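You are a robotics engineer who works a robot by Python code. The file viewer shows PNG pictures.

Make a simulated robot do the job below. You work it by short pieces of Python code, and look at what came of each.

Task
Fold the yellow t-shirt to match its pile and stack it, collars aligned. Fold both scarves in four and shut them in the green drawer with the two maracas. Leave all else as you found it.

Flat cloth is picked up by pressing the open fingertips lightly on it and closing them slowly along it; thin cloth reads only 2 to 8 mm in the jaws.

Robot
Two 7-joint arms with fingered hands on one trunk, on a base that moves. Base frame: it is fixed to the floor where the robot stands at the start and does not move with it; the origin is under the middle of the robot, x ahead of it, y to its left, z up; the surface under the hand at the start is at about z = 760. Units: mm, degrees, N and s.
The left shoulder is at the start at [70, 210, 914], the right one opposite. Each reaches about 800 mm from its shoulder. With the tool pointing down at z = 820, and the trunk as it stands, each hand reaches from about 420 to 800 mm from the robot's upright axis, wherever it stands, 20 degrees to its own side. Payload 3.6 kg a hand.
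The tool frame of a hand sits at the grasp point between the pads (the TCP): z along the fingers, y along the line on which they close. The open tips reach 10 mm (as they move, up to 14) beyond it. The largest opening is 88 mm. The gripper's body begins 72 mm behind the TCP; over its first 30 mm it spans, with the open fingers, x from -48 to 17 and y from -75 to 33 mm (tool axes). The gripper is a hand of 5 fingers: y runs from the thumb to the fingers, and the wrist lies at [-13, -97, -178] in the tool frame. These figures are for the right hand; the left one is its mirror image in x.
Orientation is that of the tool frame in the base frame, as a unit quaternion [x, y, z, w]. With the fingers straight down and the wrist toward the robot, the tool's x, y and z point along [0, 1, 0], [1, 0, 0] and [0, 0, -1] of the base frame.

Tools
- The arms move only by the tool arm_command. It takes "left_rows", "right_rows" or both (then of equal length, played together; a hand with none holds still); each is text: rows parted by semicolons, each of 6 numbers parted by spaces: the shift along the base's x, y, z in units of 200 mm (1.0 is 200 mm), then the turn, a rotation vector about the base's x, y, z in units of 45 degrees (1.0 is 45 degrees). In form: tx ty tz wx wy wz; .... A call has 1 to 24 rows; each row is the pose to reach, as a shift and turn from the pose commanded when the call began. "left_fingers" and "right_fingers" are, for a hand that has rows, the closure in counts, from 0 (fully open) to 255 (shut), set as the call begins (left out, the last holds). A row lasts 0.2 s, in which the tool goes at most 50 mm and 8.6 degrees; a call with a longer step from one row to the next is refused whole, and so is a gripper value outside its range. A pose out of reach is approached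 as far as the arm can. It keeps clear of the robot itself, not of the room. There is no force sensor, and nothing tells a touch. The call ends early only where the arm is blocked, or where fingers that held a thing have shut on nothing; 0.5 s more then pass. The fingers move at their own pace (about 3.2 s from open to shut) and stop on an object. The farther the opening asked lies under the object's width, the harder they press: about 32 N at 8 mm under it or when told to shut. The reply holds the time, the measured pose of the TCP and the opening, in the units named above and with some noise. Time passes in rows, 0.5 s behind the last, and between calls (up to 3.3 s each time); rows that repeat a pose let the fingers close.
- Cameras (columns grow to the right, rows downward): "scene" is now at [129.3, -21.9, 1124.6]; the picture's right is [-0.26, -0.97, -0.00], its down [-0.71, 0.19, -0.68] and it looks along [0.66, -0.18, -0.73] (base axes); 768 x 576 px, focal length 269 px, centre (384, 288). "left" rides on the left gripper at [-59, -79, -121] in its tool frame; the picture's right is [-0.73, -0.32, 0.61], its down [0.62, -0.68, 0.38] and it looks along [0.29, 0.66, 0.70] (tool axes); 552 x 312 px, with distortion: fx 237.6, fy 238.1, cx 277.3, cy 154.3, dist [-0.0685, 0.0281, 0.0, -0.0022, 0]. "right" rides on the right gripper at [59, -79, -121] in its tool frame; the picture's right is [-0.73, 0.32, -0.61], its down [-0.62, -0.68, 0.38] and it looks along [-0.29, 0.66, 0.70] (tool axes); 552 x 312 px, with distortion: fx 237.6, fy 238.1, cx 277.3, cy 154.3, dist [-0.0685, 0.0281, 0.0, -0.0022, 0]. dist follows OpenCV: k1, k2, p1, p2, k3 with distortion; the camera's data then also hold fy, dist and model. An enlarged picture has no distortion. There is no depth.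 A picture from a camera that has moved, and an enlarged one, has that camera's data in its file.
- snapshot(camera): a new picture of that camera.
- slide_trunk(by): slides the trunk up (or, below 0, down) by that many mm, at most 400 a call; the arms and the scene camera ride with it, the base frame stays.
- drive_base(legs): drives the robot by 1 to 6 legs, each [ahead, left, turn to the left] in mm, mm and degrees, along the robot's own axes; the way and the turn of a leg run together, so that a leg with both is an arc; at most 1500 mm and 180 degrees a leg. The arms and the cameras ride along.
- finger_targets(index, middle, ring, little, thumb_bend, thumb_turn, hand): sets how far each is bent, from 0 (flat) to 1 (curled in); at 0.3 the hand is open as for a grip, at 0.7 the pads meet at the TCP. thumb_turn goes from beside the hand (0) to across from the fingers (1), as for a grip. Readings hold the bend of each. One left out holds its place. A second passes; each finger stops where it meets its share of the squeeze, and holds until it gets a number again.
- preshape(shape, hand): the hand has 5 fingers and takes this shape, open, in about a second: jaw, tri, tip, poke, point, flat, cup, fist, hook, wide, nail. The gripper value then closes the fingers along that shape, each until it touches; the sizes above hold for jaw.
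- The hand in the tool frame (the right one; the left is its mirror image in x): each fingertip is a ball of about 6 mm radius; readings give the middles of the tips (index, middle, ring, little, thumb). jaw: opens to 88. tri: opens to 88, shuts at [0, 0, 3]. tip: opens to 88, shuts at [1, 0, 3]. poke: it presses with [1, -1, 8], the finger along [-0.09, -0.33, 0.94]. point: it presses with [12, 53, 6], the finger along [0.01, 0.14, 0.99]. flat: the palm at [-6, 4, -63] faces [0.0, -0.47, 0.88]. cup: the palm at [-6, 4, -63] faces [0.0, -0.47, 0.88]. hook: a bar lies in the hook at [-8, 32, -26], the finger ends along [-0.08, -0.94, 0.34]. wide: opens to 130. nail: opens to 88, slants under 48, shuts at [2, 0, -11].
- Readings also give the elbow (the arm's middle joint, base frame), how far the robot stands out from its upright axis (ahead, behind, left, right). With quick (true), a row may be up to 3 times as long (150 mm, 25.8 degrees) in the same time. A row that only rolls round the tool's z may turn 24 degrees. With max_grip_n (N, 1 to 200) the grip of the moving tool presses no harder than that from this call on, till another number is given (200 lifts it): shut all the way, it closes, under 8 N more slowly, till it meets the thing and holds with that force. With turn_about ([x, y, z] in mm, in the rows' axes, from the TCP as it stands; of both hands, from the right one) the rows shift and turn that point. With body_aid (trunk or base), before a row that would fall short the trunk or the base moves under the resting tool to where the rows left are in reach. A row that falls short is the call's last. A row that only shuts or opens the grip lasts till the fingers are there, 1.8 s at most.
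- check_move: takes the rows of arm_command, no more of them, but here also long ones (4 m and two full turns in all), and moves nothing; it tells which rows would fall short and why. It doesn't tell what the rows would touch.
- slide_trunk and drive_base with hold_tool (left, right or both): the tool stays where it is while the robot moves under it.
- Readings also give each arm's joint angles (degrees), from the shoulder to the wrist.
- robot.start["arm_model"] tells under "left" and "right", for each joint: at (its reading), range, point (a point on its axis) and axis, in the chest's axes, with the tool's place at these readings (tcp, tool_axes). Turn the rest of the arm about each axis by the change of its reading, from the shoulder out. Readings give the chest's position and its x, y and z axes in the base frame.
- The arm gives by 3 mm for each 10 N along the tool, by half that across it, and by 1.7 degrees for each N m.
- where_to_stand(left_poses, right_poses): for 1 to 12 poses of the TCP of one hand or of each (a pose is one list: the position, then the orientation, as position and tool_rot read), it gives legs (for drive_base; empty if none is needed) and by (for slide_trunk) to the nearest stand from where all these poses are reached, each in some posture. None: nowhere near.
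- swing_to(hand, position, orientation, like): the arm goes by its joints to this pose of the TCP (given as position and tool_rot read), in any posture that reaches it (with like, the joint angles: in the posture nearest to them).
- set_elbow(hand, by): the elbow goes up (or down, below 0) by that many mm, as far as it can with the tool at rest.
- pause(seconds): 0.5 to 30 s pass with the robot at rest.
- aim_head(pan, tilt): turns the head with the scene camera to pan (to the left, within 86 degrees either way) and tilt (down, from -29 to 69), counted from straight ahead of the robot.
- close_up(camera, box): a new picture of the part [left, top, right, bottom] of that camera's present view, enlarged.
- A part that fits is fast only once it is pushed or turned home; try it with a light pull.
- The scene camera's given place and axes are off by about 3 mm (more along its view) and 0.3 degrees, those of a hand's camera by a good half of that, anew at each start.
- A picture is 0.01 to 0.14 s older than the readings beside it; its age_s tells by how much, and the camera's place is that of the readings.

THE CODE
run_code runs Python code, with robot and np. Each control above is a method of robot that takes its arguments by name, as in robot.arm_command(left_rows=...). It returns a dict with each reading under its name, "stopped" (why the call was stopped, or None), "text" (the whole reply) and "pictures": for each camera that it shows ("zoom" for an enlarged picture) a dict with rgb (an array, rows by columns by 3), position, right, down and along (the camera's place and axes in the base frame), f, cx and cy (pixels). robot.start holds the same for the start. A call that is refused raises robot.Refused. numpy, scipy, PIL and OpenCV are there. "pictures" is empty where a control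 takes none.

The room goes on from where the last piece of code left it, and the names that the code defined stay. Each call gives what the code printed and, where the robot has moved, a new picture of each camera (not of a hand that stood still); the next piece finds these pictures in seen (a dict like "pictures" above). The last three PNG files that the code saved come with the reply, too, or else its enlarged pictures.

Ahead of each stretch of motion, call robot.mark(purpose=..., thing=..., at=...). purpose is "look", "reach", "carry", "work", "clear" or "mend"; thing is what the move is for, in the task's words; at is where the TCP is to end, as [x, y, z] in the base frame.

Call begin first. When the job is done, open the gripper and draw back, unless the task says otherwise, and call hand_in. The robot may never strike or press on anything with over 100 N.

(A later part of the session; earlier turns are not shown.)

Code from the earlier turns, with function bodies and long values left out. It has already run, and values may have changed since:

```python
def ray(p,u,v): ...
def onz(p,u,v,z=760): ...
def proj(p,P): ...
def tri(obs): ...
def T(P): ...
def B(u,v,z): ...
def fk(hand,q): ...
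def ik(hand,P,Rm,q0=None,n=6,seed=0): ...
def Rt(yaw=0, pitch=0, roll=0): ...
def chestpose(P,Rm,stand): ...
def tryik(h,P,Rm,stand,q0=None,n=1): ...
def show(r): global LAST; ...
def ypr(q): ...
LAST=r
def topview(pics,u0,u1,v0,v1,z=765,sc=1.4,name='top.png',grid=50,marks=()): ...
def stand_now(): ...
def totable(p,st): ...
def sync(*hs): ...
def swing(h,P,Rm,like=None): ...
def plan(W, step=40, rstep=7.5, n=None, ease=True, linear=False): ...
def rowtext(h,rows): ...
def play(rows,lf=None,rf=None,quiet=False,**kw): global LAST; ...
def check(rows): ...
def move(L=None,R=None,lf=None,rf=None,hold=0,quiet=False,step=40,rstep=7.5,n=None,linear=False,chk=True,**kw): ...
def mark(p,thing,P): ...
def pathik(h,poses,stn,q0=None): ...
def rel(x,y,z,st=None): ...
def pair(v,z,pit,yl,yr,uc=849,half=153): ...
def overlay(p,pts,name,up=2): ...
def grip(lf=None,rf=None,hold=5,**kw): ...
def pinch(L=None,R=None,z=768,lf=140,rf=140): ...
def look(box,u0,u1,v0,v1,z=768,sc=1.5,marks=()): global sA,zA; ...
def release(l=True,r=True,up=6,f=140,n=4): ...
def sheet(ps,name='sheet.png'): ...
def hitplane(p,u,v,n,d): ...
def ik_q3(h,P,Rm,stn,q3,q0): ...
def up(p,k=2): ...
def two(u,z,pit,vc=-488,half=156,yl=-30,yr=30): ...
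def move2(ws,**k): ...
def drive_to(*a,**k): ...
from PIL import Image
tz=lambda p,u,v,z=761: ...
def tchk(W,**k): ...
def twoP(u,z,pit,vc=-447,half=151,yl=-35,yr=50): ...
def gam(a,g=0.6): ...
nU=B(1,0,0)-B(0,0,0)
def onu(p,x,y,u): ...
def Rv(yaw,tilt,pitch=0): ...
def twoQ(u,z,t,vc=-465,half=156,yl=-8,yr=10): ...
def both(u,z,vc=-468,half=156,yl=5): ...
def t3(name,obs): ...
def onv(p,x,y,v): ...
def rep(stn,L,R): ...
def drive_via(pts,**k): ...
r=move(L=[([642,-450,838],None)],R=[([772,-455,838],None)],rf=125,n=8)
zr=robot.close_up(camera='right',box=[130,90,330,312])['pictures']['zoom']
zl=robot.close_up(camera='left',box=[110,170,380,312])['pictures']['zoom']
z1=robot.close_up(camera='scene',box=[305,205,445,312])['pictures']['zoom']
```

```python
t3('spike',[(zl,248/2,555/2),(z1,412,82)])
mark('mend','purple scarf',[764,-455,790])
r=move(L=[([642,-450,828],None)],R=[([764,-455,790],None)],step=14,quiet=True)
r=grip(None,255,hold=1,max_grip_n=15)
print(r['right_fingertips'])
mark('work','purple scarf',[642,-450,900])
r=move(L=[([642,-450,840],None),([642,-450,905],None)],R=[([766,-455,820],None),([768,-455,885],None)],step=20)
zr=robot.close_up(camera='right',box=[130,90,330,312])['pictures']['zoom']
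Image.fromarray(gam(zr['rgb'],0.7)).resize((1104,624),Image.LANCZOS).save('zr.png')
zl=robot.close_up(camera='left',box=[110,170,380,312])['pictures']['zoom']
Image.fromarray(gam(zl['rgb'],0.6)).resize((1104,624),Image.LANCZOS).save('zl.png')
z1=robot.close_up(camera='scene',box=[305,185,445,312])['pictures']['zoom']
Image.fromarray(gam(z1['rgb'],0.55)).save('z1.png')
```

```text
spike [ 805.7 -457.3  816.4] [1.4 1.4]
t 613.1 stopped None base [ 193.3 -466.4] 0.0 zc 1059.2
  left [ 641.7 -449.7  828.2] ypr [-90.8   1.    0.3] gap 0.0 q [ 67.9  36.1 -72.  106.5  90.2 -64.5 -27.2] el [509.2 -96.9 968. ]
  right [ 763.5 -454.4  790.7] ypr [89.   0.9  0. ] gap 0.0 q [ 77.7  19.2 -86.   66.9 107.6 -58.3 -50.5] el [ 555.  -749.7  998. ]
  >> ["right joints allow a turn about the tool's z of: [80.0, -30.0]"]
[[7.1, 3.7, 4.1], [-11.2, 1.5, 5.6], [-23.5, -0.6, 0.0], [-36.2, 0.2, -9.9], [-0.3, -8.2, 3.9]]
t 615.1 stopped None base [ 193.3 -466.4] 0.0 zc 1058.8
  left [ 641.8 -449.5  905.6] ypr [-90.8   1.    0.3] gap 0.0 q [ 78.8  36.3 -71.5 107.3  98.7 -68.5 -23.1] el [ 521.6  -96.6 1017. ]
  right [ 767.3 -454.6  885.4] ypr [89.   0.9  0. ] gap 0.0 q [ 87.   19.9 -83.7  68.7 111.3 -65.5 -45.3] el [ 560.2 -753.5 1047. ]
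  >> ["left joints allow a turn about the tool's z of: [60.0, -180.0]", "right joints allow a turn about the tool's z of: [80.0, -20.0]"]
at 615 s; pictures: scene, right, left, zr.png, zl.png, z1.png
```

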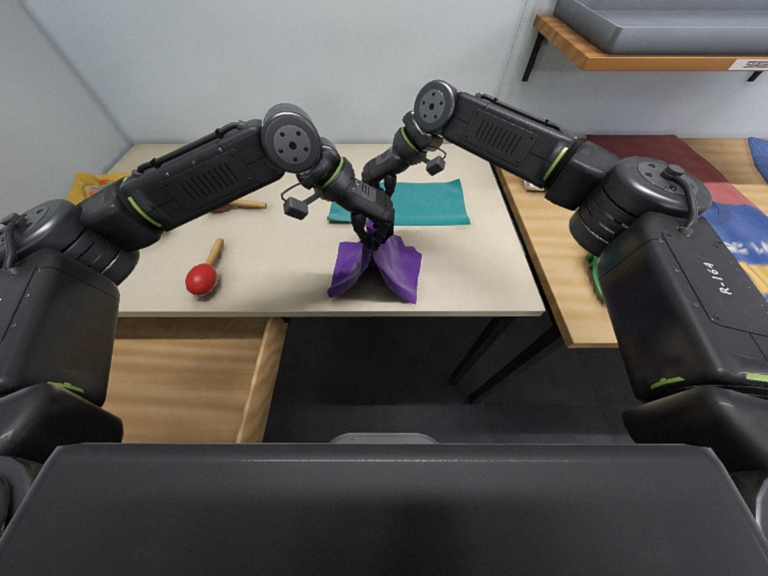

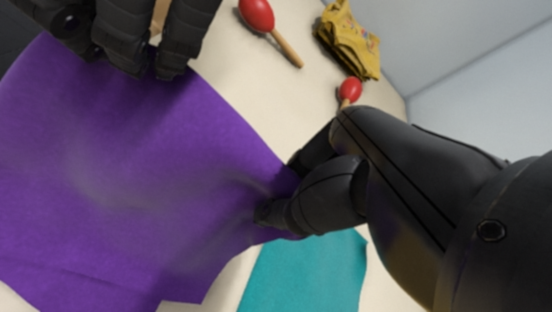

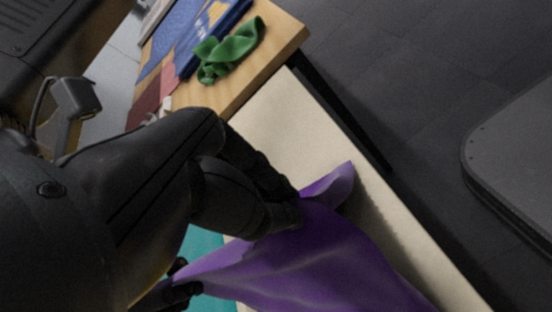

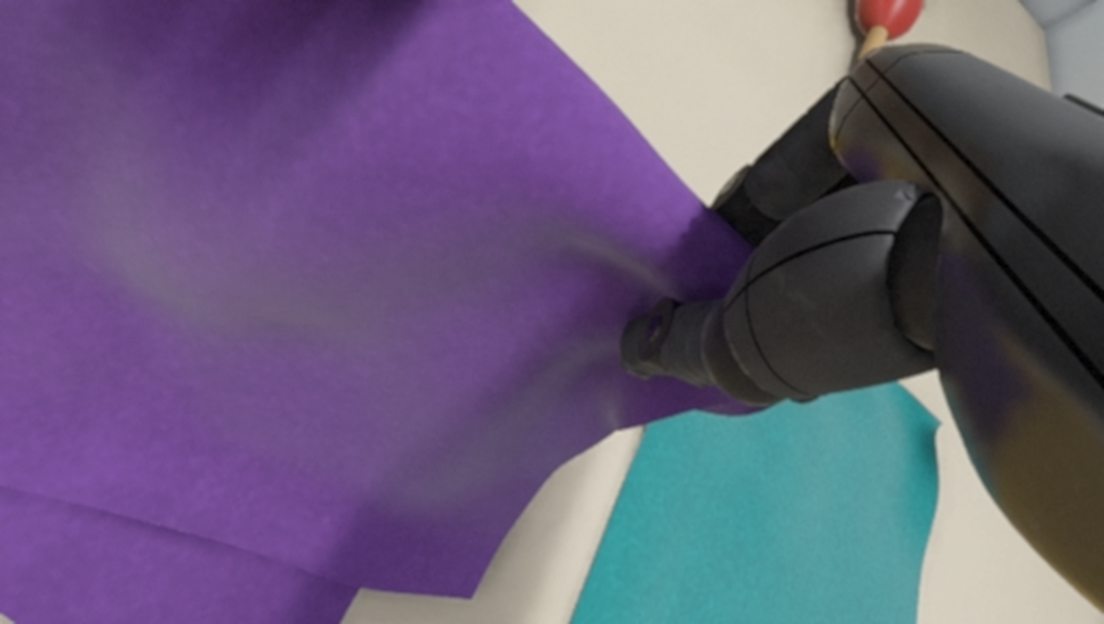

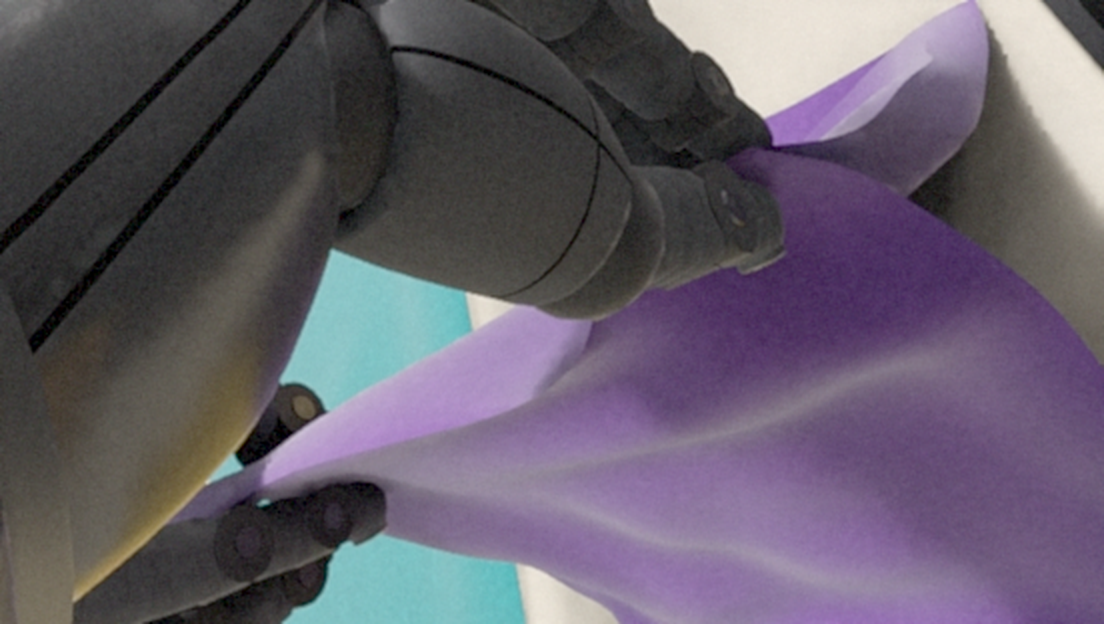

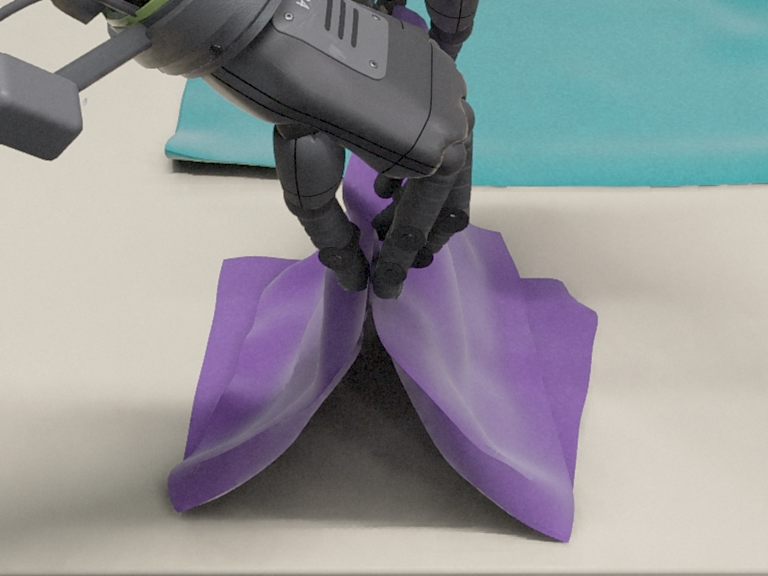

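```python
print([tz(z1,x,y,762).round() for x,y in [(222,260),(597,317),(560,280),(570,540),(180,511)]])
mark('mend','purple scarf',[762,-455,835])
r=move(R=[([762,-455,835],None)],step=12,hold=1)
zr=robot.close_up(camera='right',box=[0,60,330,312])['pictures']['zoom']
Image.fromarray(gam(zr['rgb'],0.7)).resize((1104,624),Image.LANCZOS).save('zr.png')
zl=robot.close_up(camera='left',box=[110,150,440,312])['pictures']['zoom']
Image.fromarray(gam(zl['rgb'],0.6)).resize((1104,624),Image.LANCZOS).save('zl.png')
z1=robot.close_up(camera='scene',box=[305,185,445,312])['pictures']['zoom']
Image.fromarray(gam(z1['rgb'],0.55)).save('z1.png')
```

```text
[array([ 787., -354.,  762.]), array([ 746., -557.,  762.]), array([ 773., -539.,  762.]), array([ 609., -534.,  762.]), array([ 624., -349.,  762.])]
t 617.1 stopped None base [ 193.3 -466.4] 0.0 zc 1058.3
  left [ 641.7 -449.5  905.5] ypr [-90.8   1.    0.3] gap 0.0 q [ 78.8  36.3 -71.5 107.2  98.7 -68.5 -23.2] el [ 521.6  -96.6 1016. ]
  right [ 761.1 -454.4  835.6] ypr [89.   0.9  0. ] gap 0.0 q [ 82.8  20.7 -86.2  70.3 109.7 -60.5 -46.9] el [ 557.1 -757.4 1023. ]
  >> ["right joints allow a turn about the tool's z of: [60.0, -30.0]"]
at 617 s; pictures: scene, right, zr.png, zl.png, z1.png
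```

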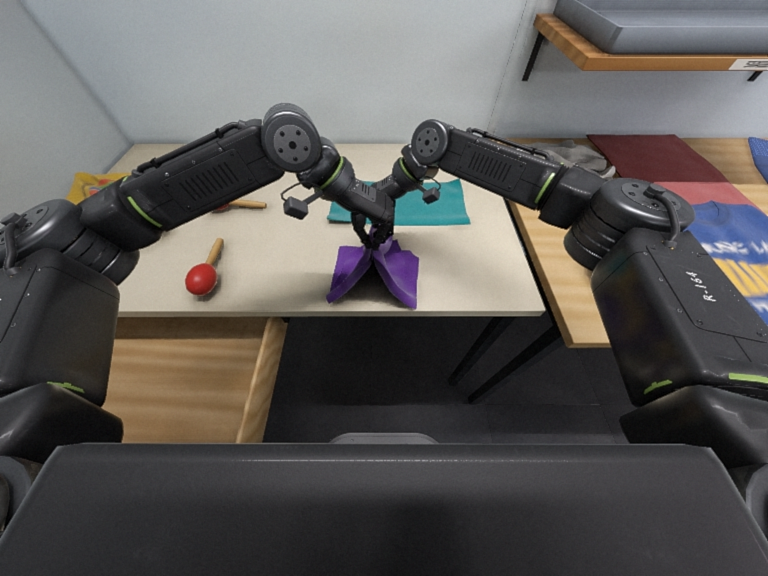

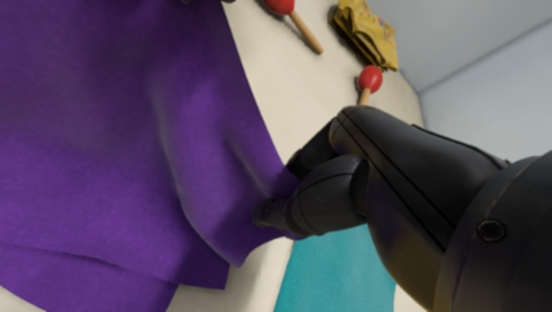

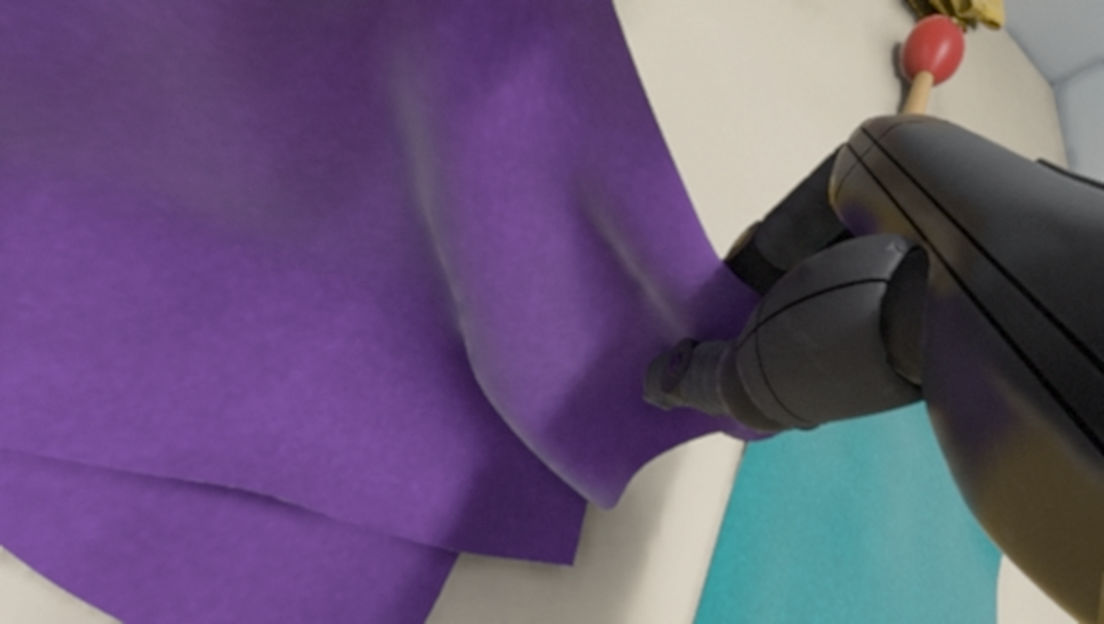

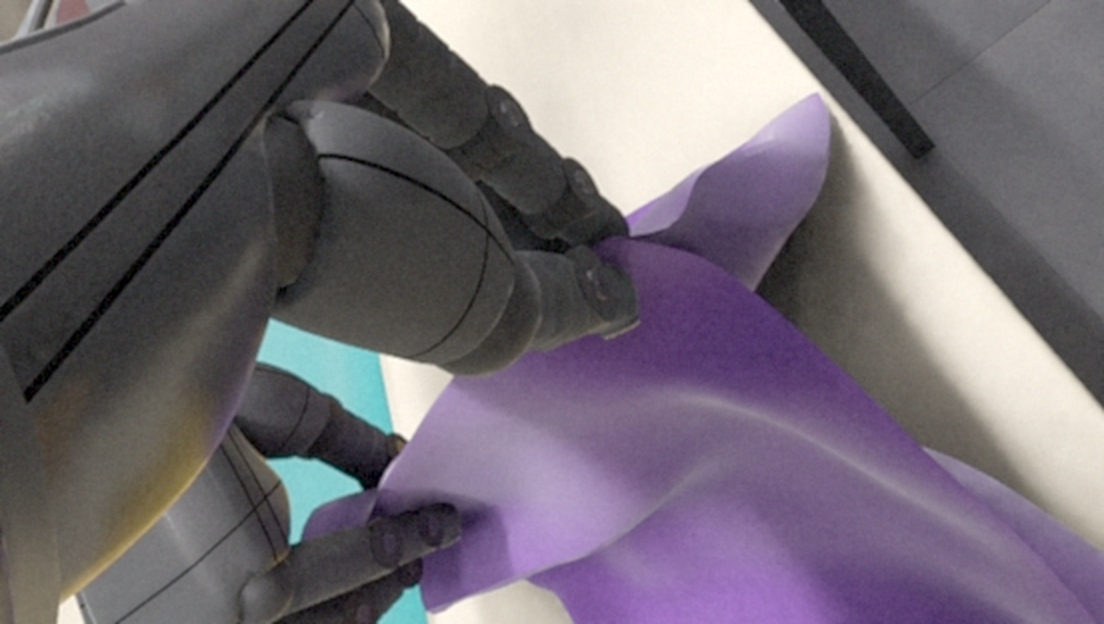

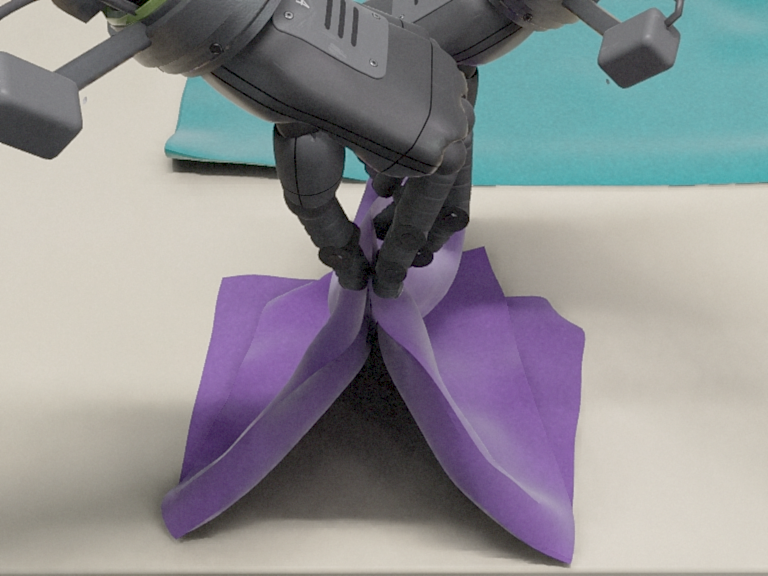

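```python
mark('work','purple scarf',[642,-450,1010])
r=move(L=[([642,-450,925],None),([642,-450,1010],None)],R=[([766,-455,895],None),([768,-455,985],Rt(86,4))],step=25,hold=2)
zr=robot.snapshot(camera='right')['pictures']['right']
Image.fromarray(gam(zr['rgb'],0.7)).resize((1104,624),Image.LANCZOS).save('zr.png')
zl=robot.snapshot(camera='left')['pictures']['left']
Image.fromarray(gam(zl['rgb'],0.6)).resize((1104,624),Image.LANCZOS).save('zl.png')
z1=robot.close_up(camera='scene',box=[300,150,460,300])['pictures']['zoom']
Image.fromarray(gam(z1['rgb'],0.55)).save('z1.png')
```

```text
t 619.2 stopped None base [ 193.3 -466.4] 0.0 zc 1058.9
  left [ 641.5 -450.5 1010.5] ypr [-90.8   0.9   0.2] gap 0.0 q [ 99.2  35.5 -78.1 102.1 115.1 -69.7 -22.8] el [ 522.6 -100.5 1107. ]
  right [ 767.3 -454.5  985.3] ypr [86.2  4.   0.2] gap 0.0 q [ 95.8  20.4 -80.5  67.9 116.3 -70.2 -39.9] el [ 557.8 -756.2 1094. ]
  >> ["left joints allow a turn about the tool's z of: [40.0, -160.0]", "right joints allow a turn about the tool's z of: [90.0, -20.0]"]
at 620 s; pictures: scene, right, left, zr.png, zl.png, z1.png
```

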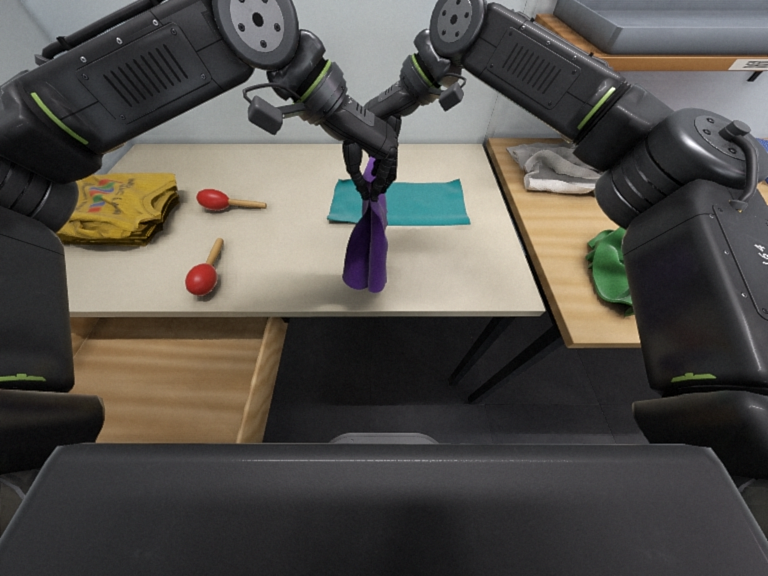

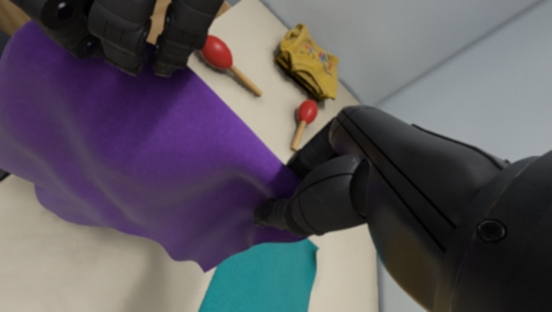

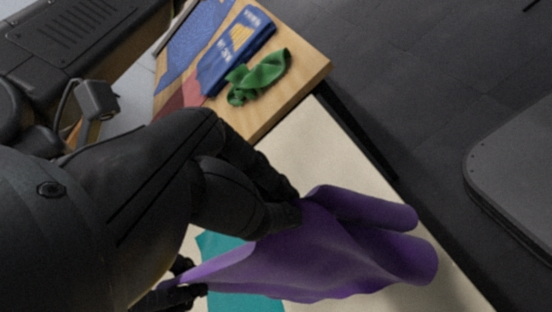

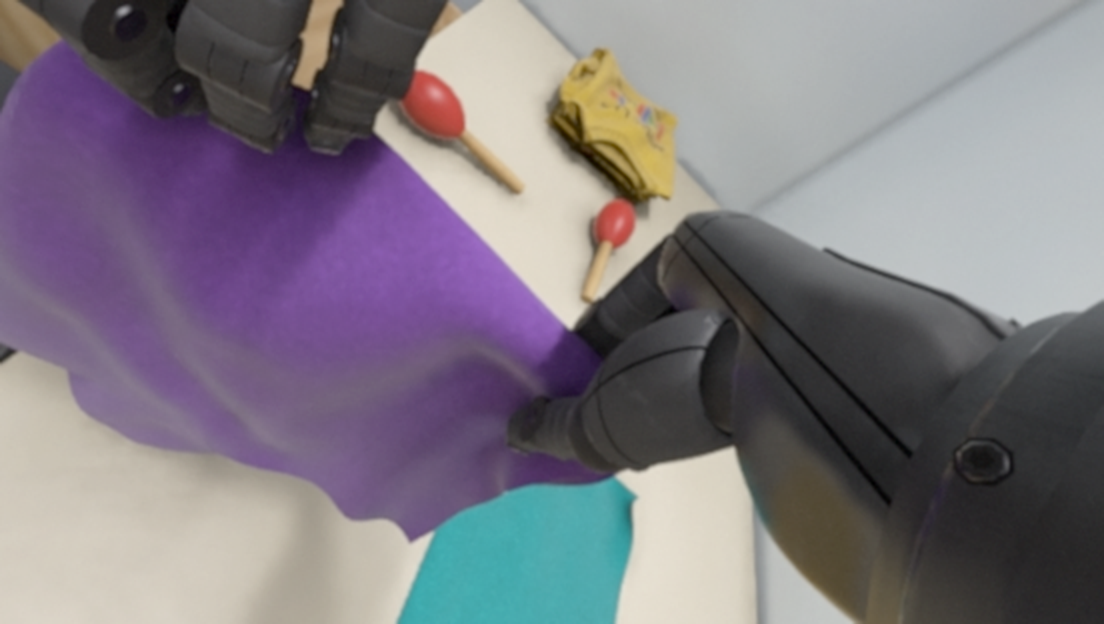

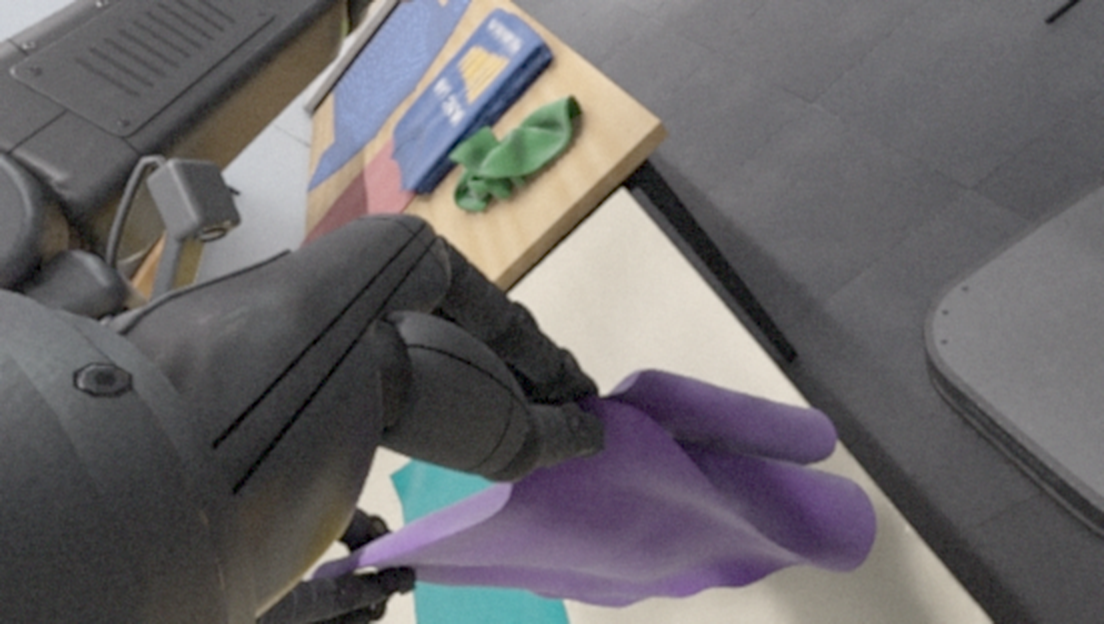

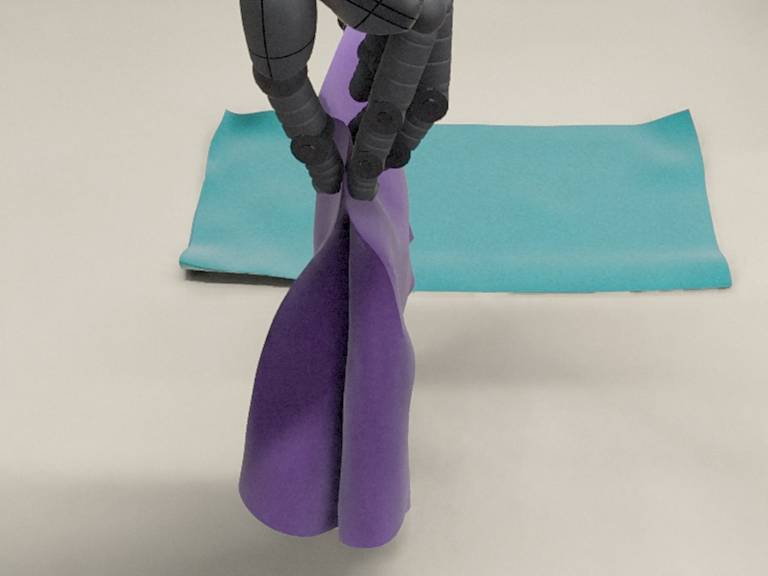

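```python
def sideview(p,v,u0=540,u1=860,z0=760,z1=1060,sc=2.5,name='side.png',g=0.6):
    import cv2
    us=np.arange(u0,u1,1/sc);zs_=np.arange(z1,z0,-1/sc)
    UU,ZZ=np.meshgrid(us,zs_)
    P=B(0,v,0)[None]+UU.reshape(-1,1)*nU[None]+ZZ.reshape(-1,1)*np.array([0,0,1.])[None]
    px=proj(p,P).astype(np.float32)
    im=cv2.remap(gam(p['rgb'],g),px[:,0].reshape(UU.shape),px[:,1].reshape(UU.shape),cv2.INTER_CUBIC)
    for u in range(int(np.ceil(u0/50)*50),u1,50):
        x=int((u-u0)*sc);cv2.line(im,(x,0),(x,im.shape[0]),(0,0,255),1);cv2.putText(im,str(u),(x+2,12),0,0.45,(255,255,255),1)
    for z in range(int(np.ceil(z0/50)*50),z1,50):
        y=int((z1-z)*sc);cv2.line(im,(0,y),(im.shape[1],y),(0,0,255),1);cv2.putText(im,str(z),(2,y-2),0,0.45,(255,255,255),1)
    Image.fromarray(im).save(name)
sideview(zr,-470,name='sr.png');sideview(zl,-430,name='sl.png')
t3('near bottom R',[(z1,370,546),(zl,832/2,440/2)])
t3('near bottom L',[(z1,295,535),(zl,872/2,530/2)])
t3('far corner R',[(z1,414,240),(zr,410/2,540/2)])
```

```text
near bottom R [ 592.8 -447.3  828.6] [4.7 4.7]
near bottom L [ 607.  -405.6  816.3] [7.4 7.4]
far corner R [ 796.6 -474.1  848.7] [0.2 0.2]
at 620 s; pictures: sr.png, sl.png
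```

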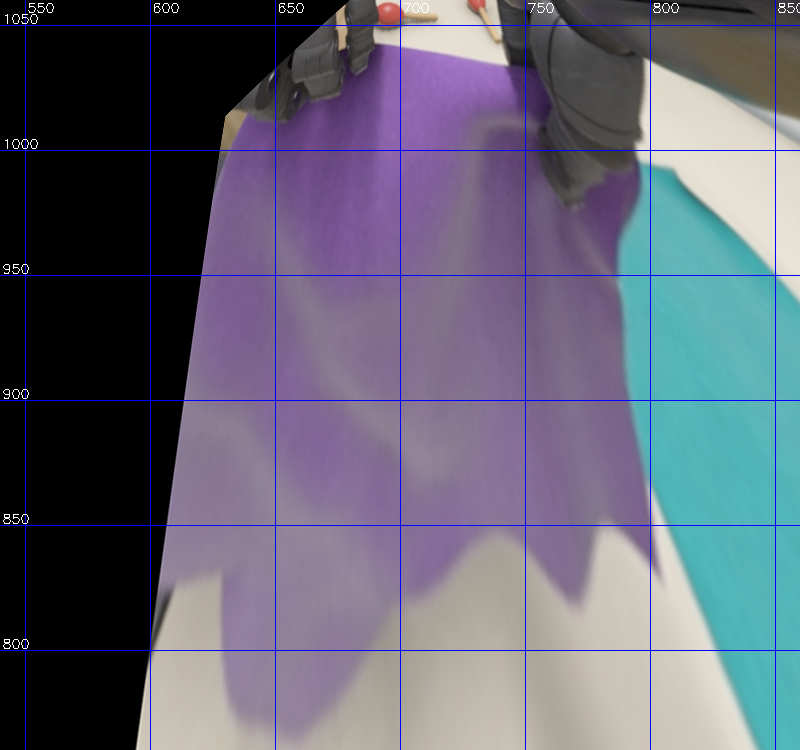

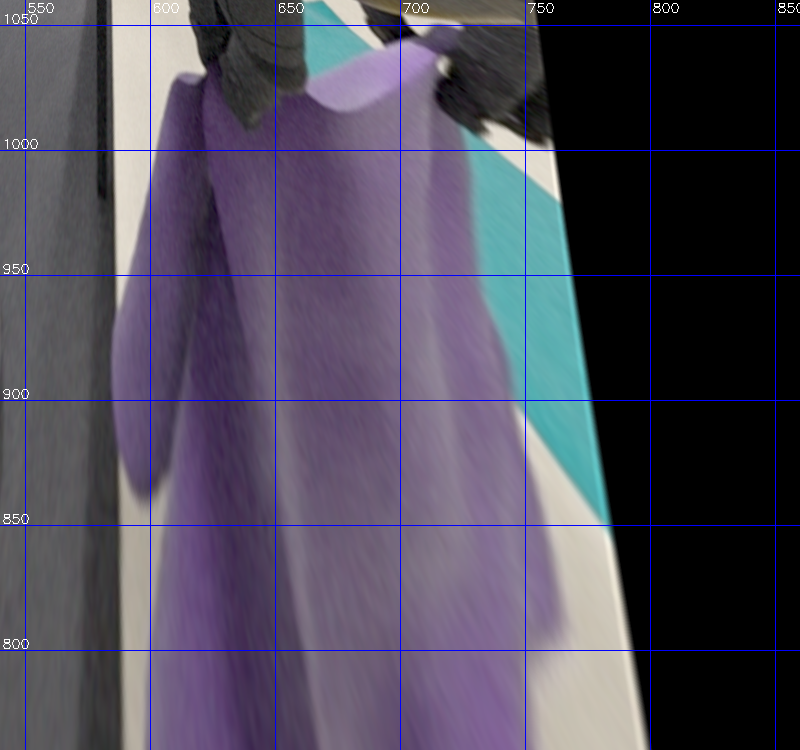

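```python
mark('mend','purple scarf',[790,-455,965])
r=move(L=[([636,-450,1040],None)],R=[([752,-455,975],Rt(86,4,12))],step=15,quiet=True)
r=move(R=[([752,-455,975],None),([790,-458,975],Rt(84,4,20))],rf=110,n=9,hold=2)
zr=robot.snapshot(camera='right')['pictures']['right']
Image.fromarray(gam(zr['rgb'],0.7)).resize((1104,624),Image.LANCZOS).save('zr.png')
zl=robot.snapshot(camera='left')['pictures']['left']
z1=robot.close_up(camera='scene',box=[300,130,460,300])['pictures']['zoom']
Image.fromarray(gam(z1['rgb'],0.55)).save('z1.png')
sideview(zr,-460,name='sr.png')
```

```text
right hand would fall short: row 8, 9 (row 8: joint 5, 6 at its end (1 is at the shoulder); short by 6.0 mm and 1.0 degrees; the last pose is in reach with the trunk moved by 100.0 mm; with body_aid the robot looks for a place from which the rows are in reach)
right fingertips at the last pose, as now bent (base frame): [[640.0, -643.0, 973.0], [650.0, -651.0, 967.0], [662.0, -657.0, 968.0], [676.0, -662.0, 973.0], [638.0, -656.0, 971.0]]
Traceback (most recent call last):
  File "code180", line 3, in <module>
    r=move(R=[([752,-455,975],None),([790,-458,975],Rt(84,4,20))],rf=110,n=9,hold=2)
  File "code12", line 70, in move
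    print(c['text']);raise RuntimeError('unreachable')
                     ^^^^^^^^^^^^^^^^^^^^^^^^^^^^^^^^^
RuntimeError: unreachable
at 622 s; pictures: scene, right, left
```

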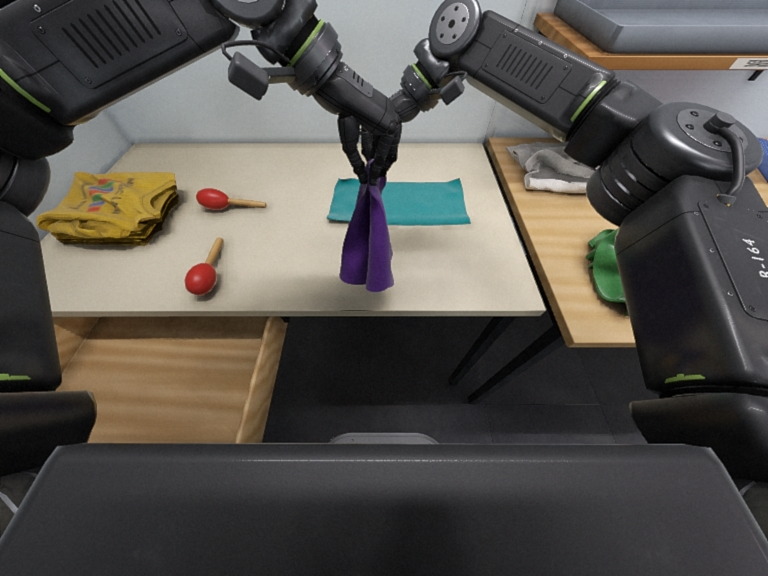

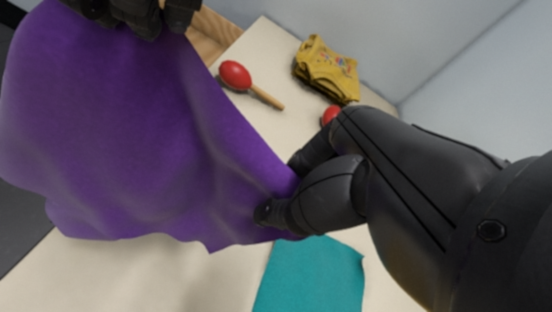

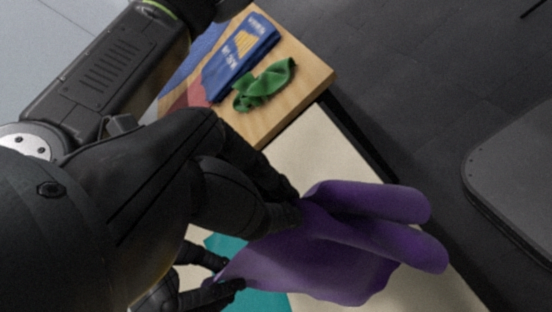

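```python
r=move(R=[([756,-456,965],Rt(84,6,12))],rf=110,n=8,hold=2)
zr=robot.snapshot(camera='right')['pictures']['right']
Image.fromarray(gam(zr['rgb'],0.7)).resize((1104,624),Image.LANCZOS).save('zr.png')
zl=robot.snapshot(camera='left')['pictures']['left']
z1=robot.close_up(camera='scene',box=[300,130,460,300])['pictures']['zoom']
Image.fromarray(gam(z1['rgb'],0.55)).save('z1.png')
sideview(zr,-460,name='sr.png')
```

```text
t 624.1 stopped None base [ 193.3 -466.4] 0.0 zc 1057.1
  left [ 635.5 -449.6 1039.9] ypr [-90.8   0.9   0.2] gap 0.0 q [105.1  35.4 -80.1 100.8 120.1 -70.3 -22.8] el [ 516.6 -101.1 1132. ]
  right [ 755.1 -455.4  966. ] ypr [84.1  5.9 12.2] gap 49.6 q [ 95.2  19.5 -85.2  62.4 128.  -72.4 -40.5] el [ 559.4 -750.6 1087. ]
  >> ["right joints allow a turn about the tool's z of: [80.0, -10.0]"]
at 626 s; pictures: scene, right, zr.png, z1.png, sr.png
```

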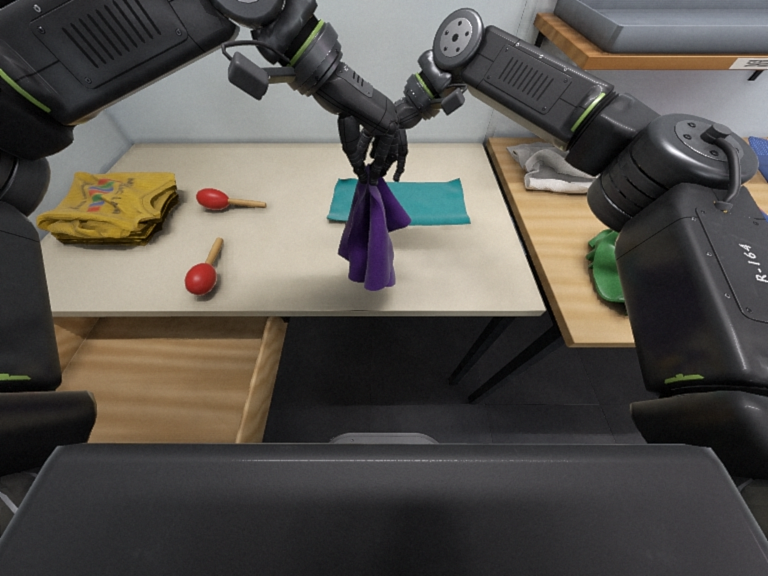

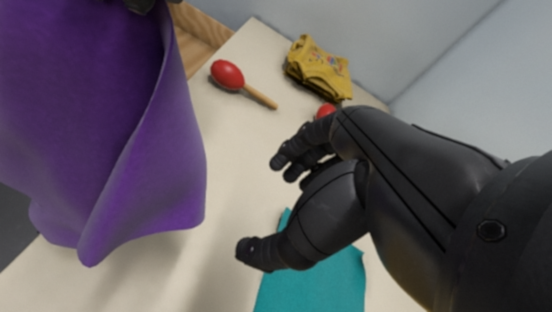

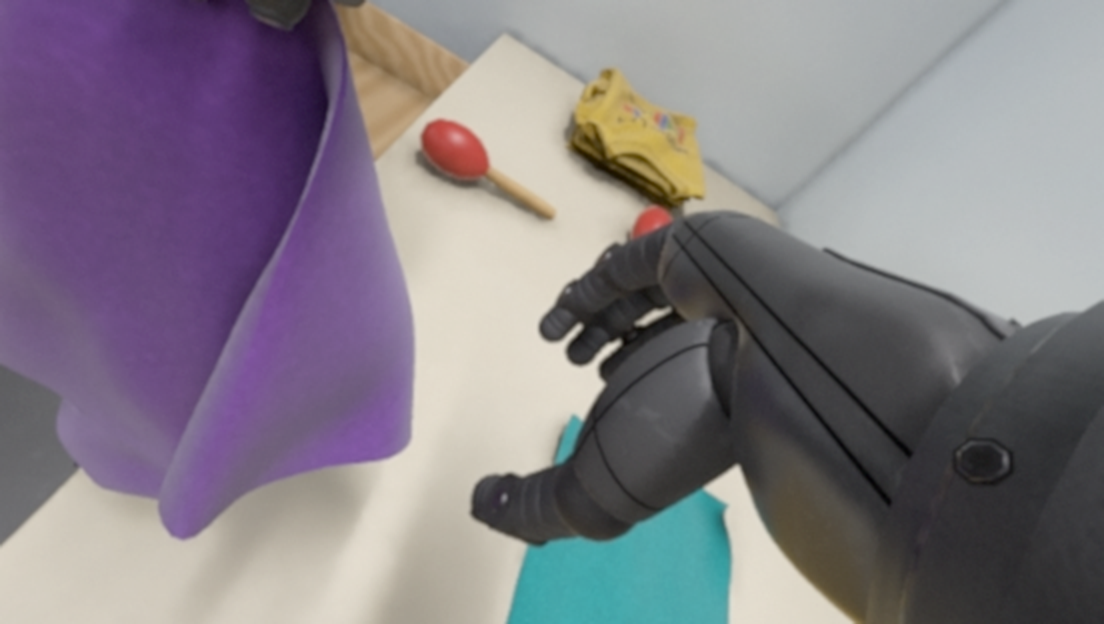

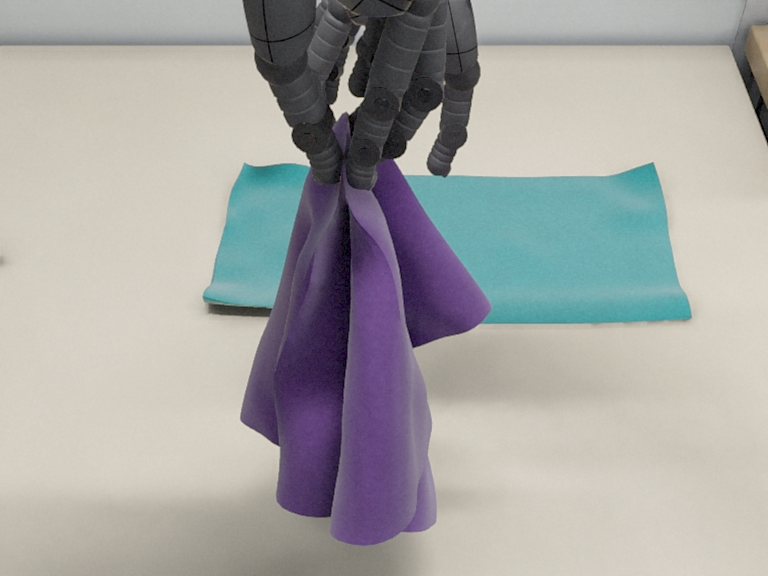

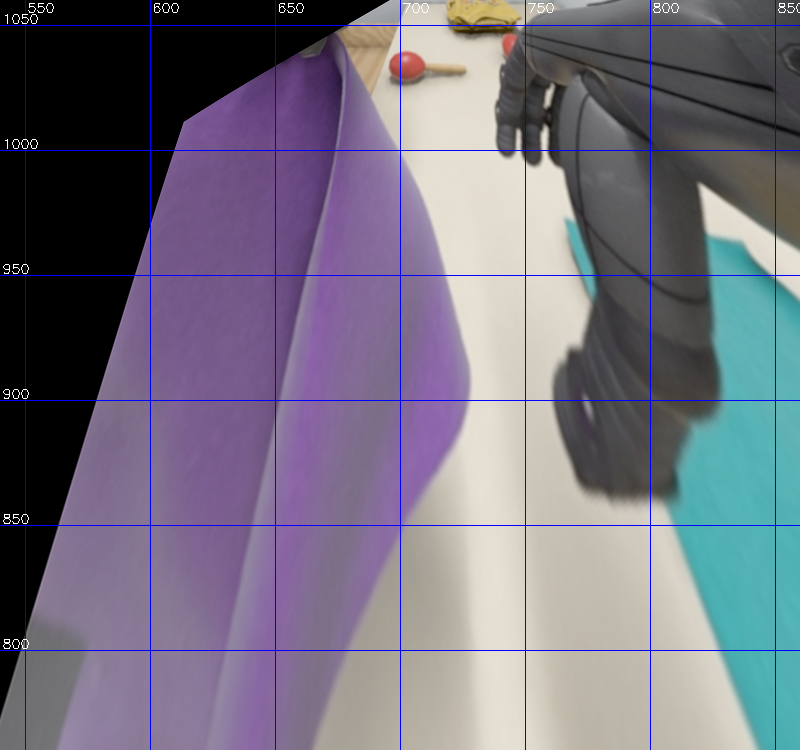

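```python
mark('mend','purple scarf',[625,-430,800])
WL=[([700,-440,1050],Rv(-88,14)),([790,-430,1040],Rv(-86,26)),([775,-430,1000],Rv(-86,25)),([700,-430,915],Rv(-88,18)),([640,-430,840],Rv(-90,12)),([622,-430,805],Rv(-90,10))]
WR=[([770,-560,965],Rt(72,8,4)),([770,-660,950],Rt(55,10)),([765,-680,940],Rt(48,10)),([760,-690,925],Rt(42,10)),([755,-690,915],Rt(38,10)),([750,-690,910],Rt(35,10))]
res=tchk({'left':WL,'right':WR});print(res)
if 'every row' in res[0]:
    r=move(L=WL,R=WR,step=30,rf=145)
    look(None,570,900,-700,-220,z=765,sc=1.8)
```

```text
['every row is in reach']
t 629.7 stopped None base [ 193.3 -466.4] 0.0 zc 1058.5
  left [ 621.5 -430.1  805.6] ypr [-89.9   0.1  10.3] gap 0.0 q [ 83.7  44.5 -97.2 118.9  81.3 -43.7 -18.6] el [ 498.5  -61.4 1029. ]
  right [ 749.  -690.5  910.9] ypr [35.  10.2  0.2] gap 38.2 q [ 97.9  66.  -97.6 107.8  85.7 -41.8  10. ] el [ 413.2 -944.7 1076. ]
  >> ["left joints allow a turn about the tool's z of: [170.0, -70.0]", "right joints allow a turn about the tool's z of: [140.0, -80.0]"]
at 630 s; pictures: scene, right, left, top.png, z.png
```

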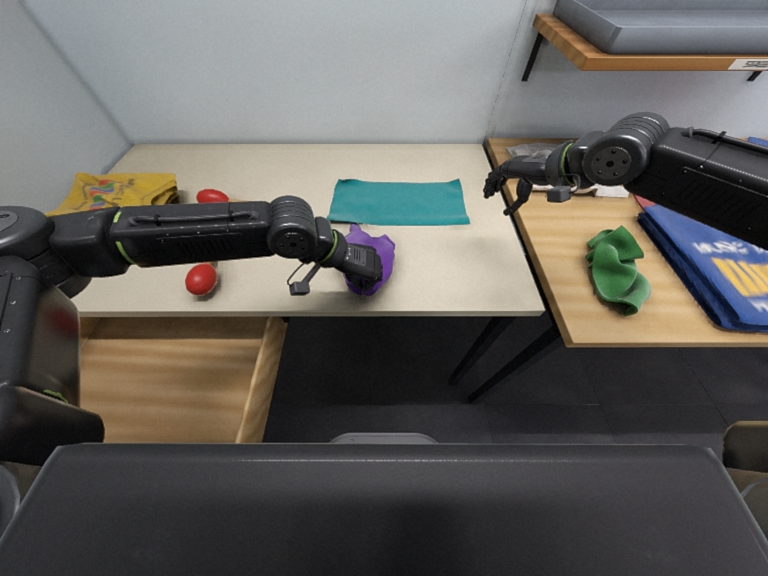

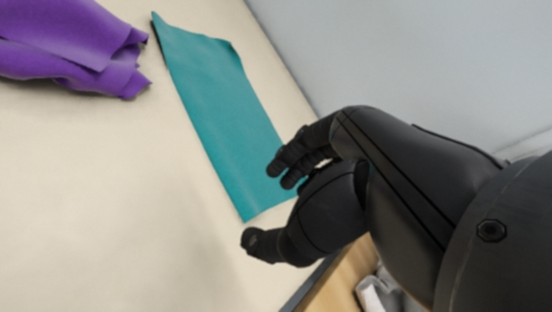

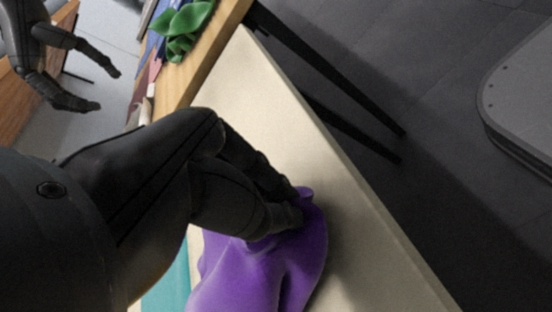

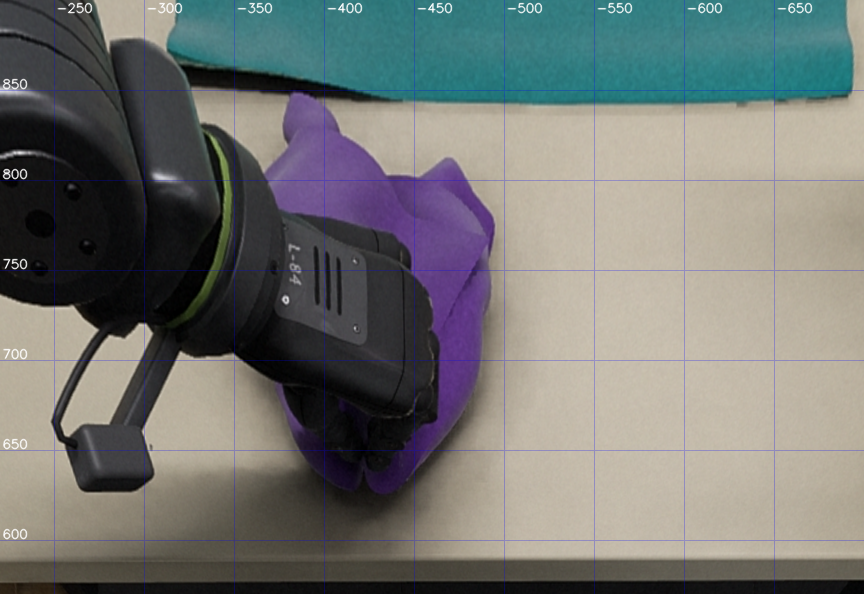

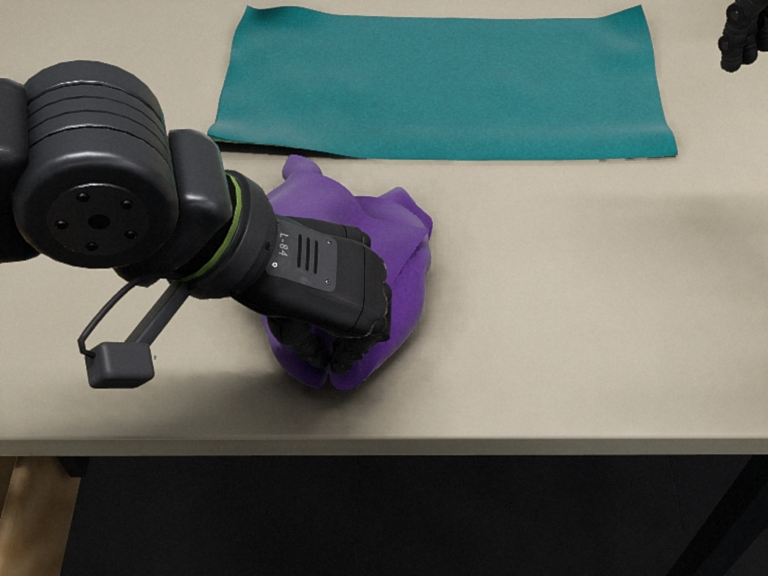

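```python
zr=robot.close_up(camera='right',box=[20,0,190,120])['pictures']['zoom']
Image.fromarray(gam(zr['rgb'],0.7)).resize((1104,624),Image.LANCZOS).save('zr.png')
z1=robot.close_up(camera='scene',box=[335,212,410,268])['pictures']['zoom']
Image.fromarray(gam(z1['rgb'],0.7)).save('z1.png')
```

```text
at 630 s; pictures: zr.png, z1.png
```

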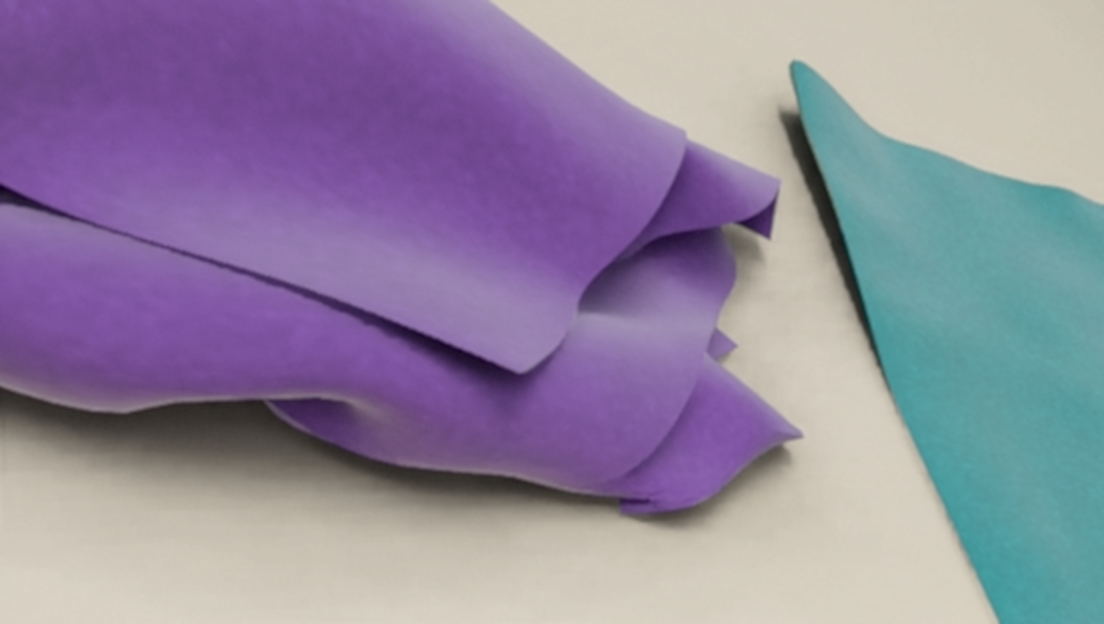

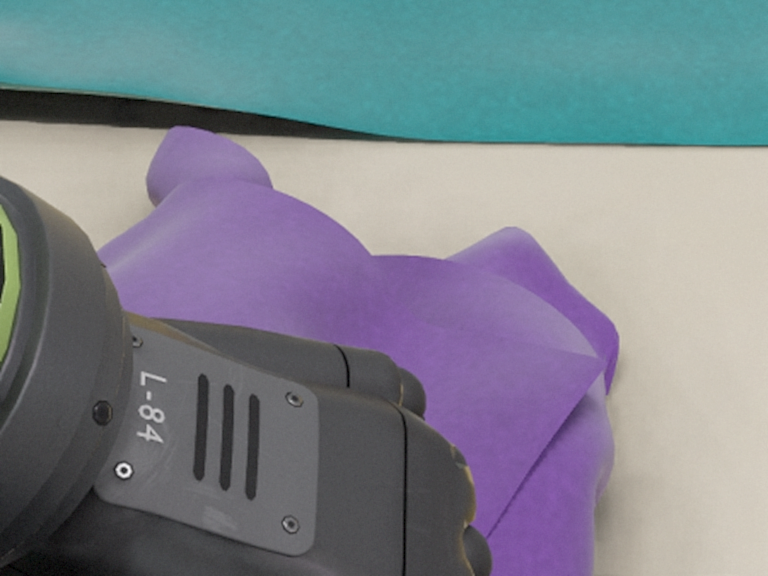

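```python
t3('tab tip',[(z1,515,228),(zr,802/2,437/2)])
t3('tab right side',[(z1,617,335),(zr,690/2,508/2)])
t3('tab left base',[(z1,450,260),(zr,708/2,357/2)])
t3('tube top end',[(z1,185,127),(zr,780/2,181/2)])
t3('tube right base',[(z1,272,187),(zr,640/2,248/2)])
t3('flap tip',[(z1,603,358),(zr,522/2,373/2)])
for q in [(770,238),(735,345),(622,513),(790,450),(740,470)]: print(q,tz(zr,q[0]/2,q[1]/2,761))
```

```text
tab tip [ 801.5 -470.   773.5] [1.8 1.8]
tab right side [ 767.1 -494.5  772. ] [2.3 2.3]
tab left base [ 781.1 -454.7  782.5] [2.4 2.4]
tube top end [ 818.8 -389.9  789.8] [2.1 2.1]
tube right base [ 783.8 -416.   789.1] [13.1 13.1]
flap tip [ 729.3 -489.6  804.8] [2.5 2.5]
(770, 238) [ 826.6 -381.   761. ]
(735, 345) [ 800.7 -428.5  761. ]
(622, 513) [ 754.9 -489.9  761. ]
(790, 450) [ 802.7 -465.1  761. ]
(740, 470) [ 786.9 -473.7  761. ]
at 630 s; pictures: none, as the robot has not moved
```

```python
mark('mend','purple scarf',[809,-393,776])
r=move(L=[([622,-430,806],None),([622,-430,815],None)],lf=145,n=6,quiet=True)
r=move(L=[([628,-428,850],None),([740,-405,865],Rt(-88,2)),([806,-394,835],Rt(-86,1))],step=32)
z1=robot.close_up(camera='scene',box=[330,205,420,300])['pictures']['zoom']
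Image.fromarray(gam(z1['rgb'],0.7)).save('z1.png')
zl=robot.close_up(camera='left',box=[220,60,480,290])['pictures']['zoom']
Image.fromarray(gam(zl['rgb'],0.7)).resize((1104,624),Image.LANCZOS).save('zl.png')
zr=robot.close_up(camera='right',box=[20,0,190,120])['pictures']['zoom']
Image.fromarray(gam(zr['rgb'],0.7)).resize((1104,624),Image.LANCZOS).save('zr.png')
```

```text
t 634.6 stopped None base [ 193.3 -466.4] 0.0 zc 1060.3
  left [ 805.  -394.5  835.4] ypr [-86.2   1.1   0.1] gap 38.1 q [ 83.1  24.7 -85.8  58.9 116.2 -65.7 -59.9] el [ 549.7 -154.3 1027. ]
  right [ 749.2 -690.5  910.6] ypr [35.  10.2  0.2] gap 38.2 q [ 97.7  66.1 -97.7 107.9  85.4 -41.6  10.1] el [ 412.2 -945.  1077. ]
  >> ["left joints allow a turn about the tool's z of: [20.0, -160.0]"]
at 635 s; pictures: scene, left, z1.png, zl.png, zr.png
```

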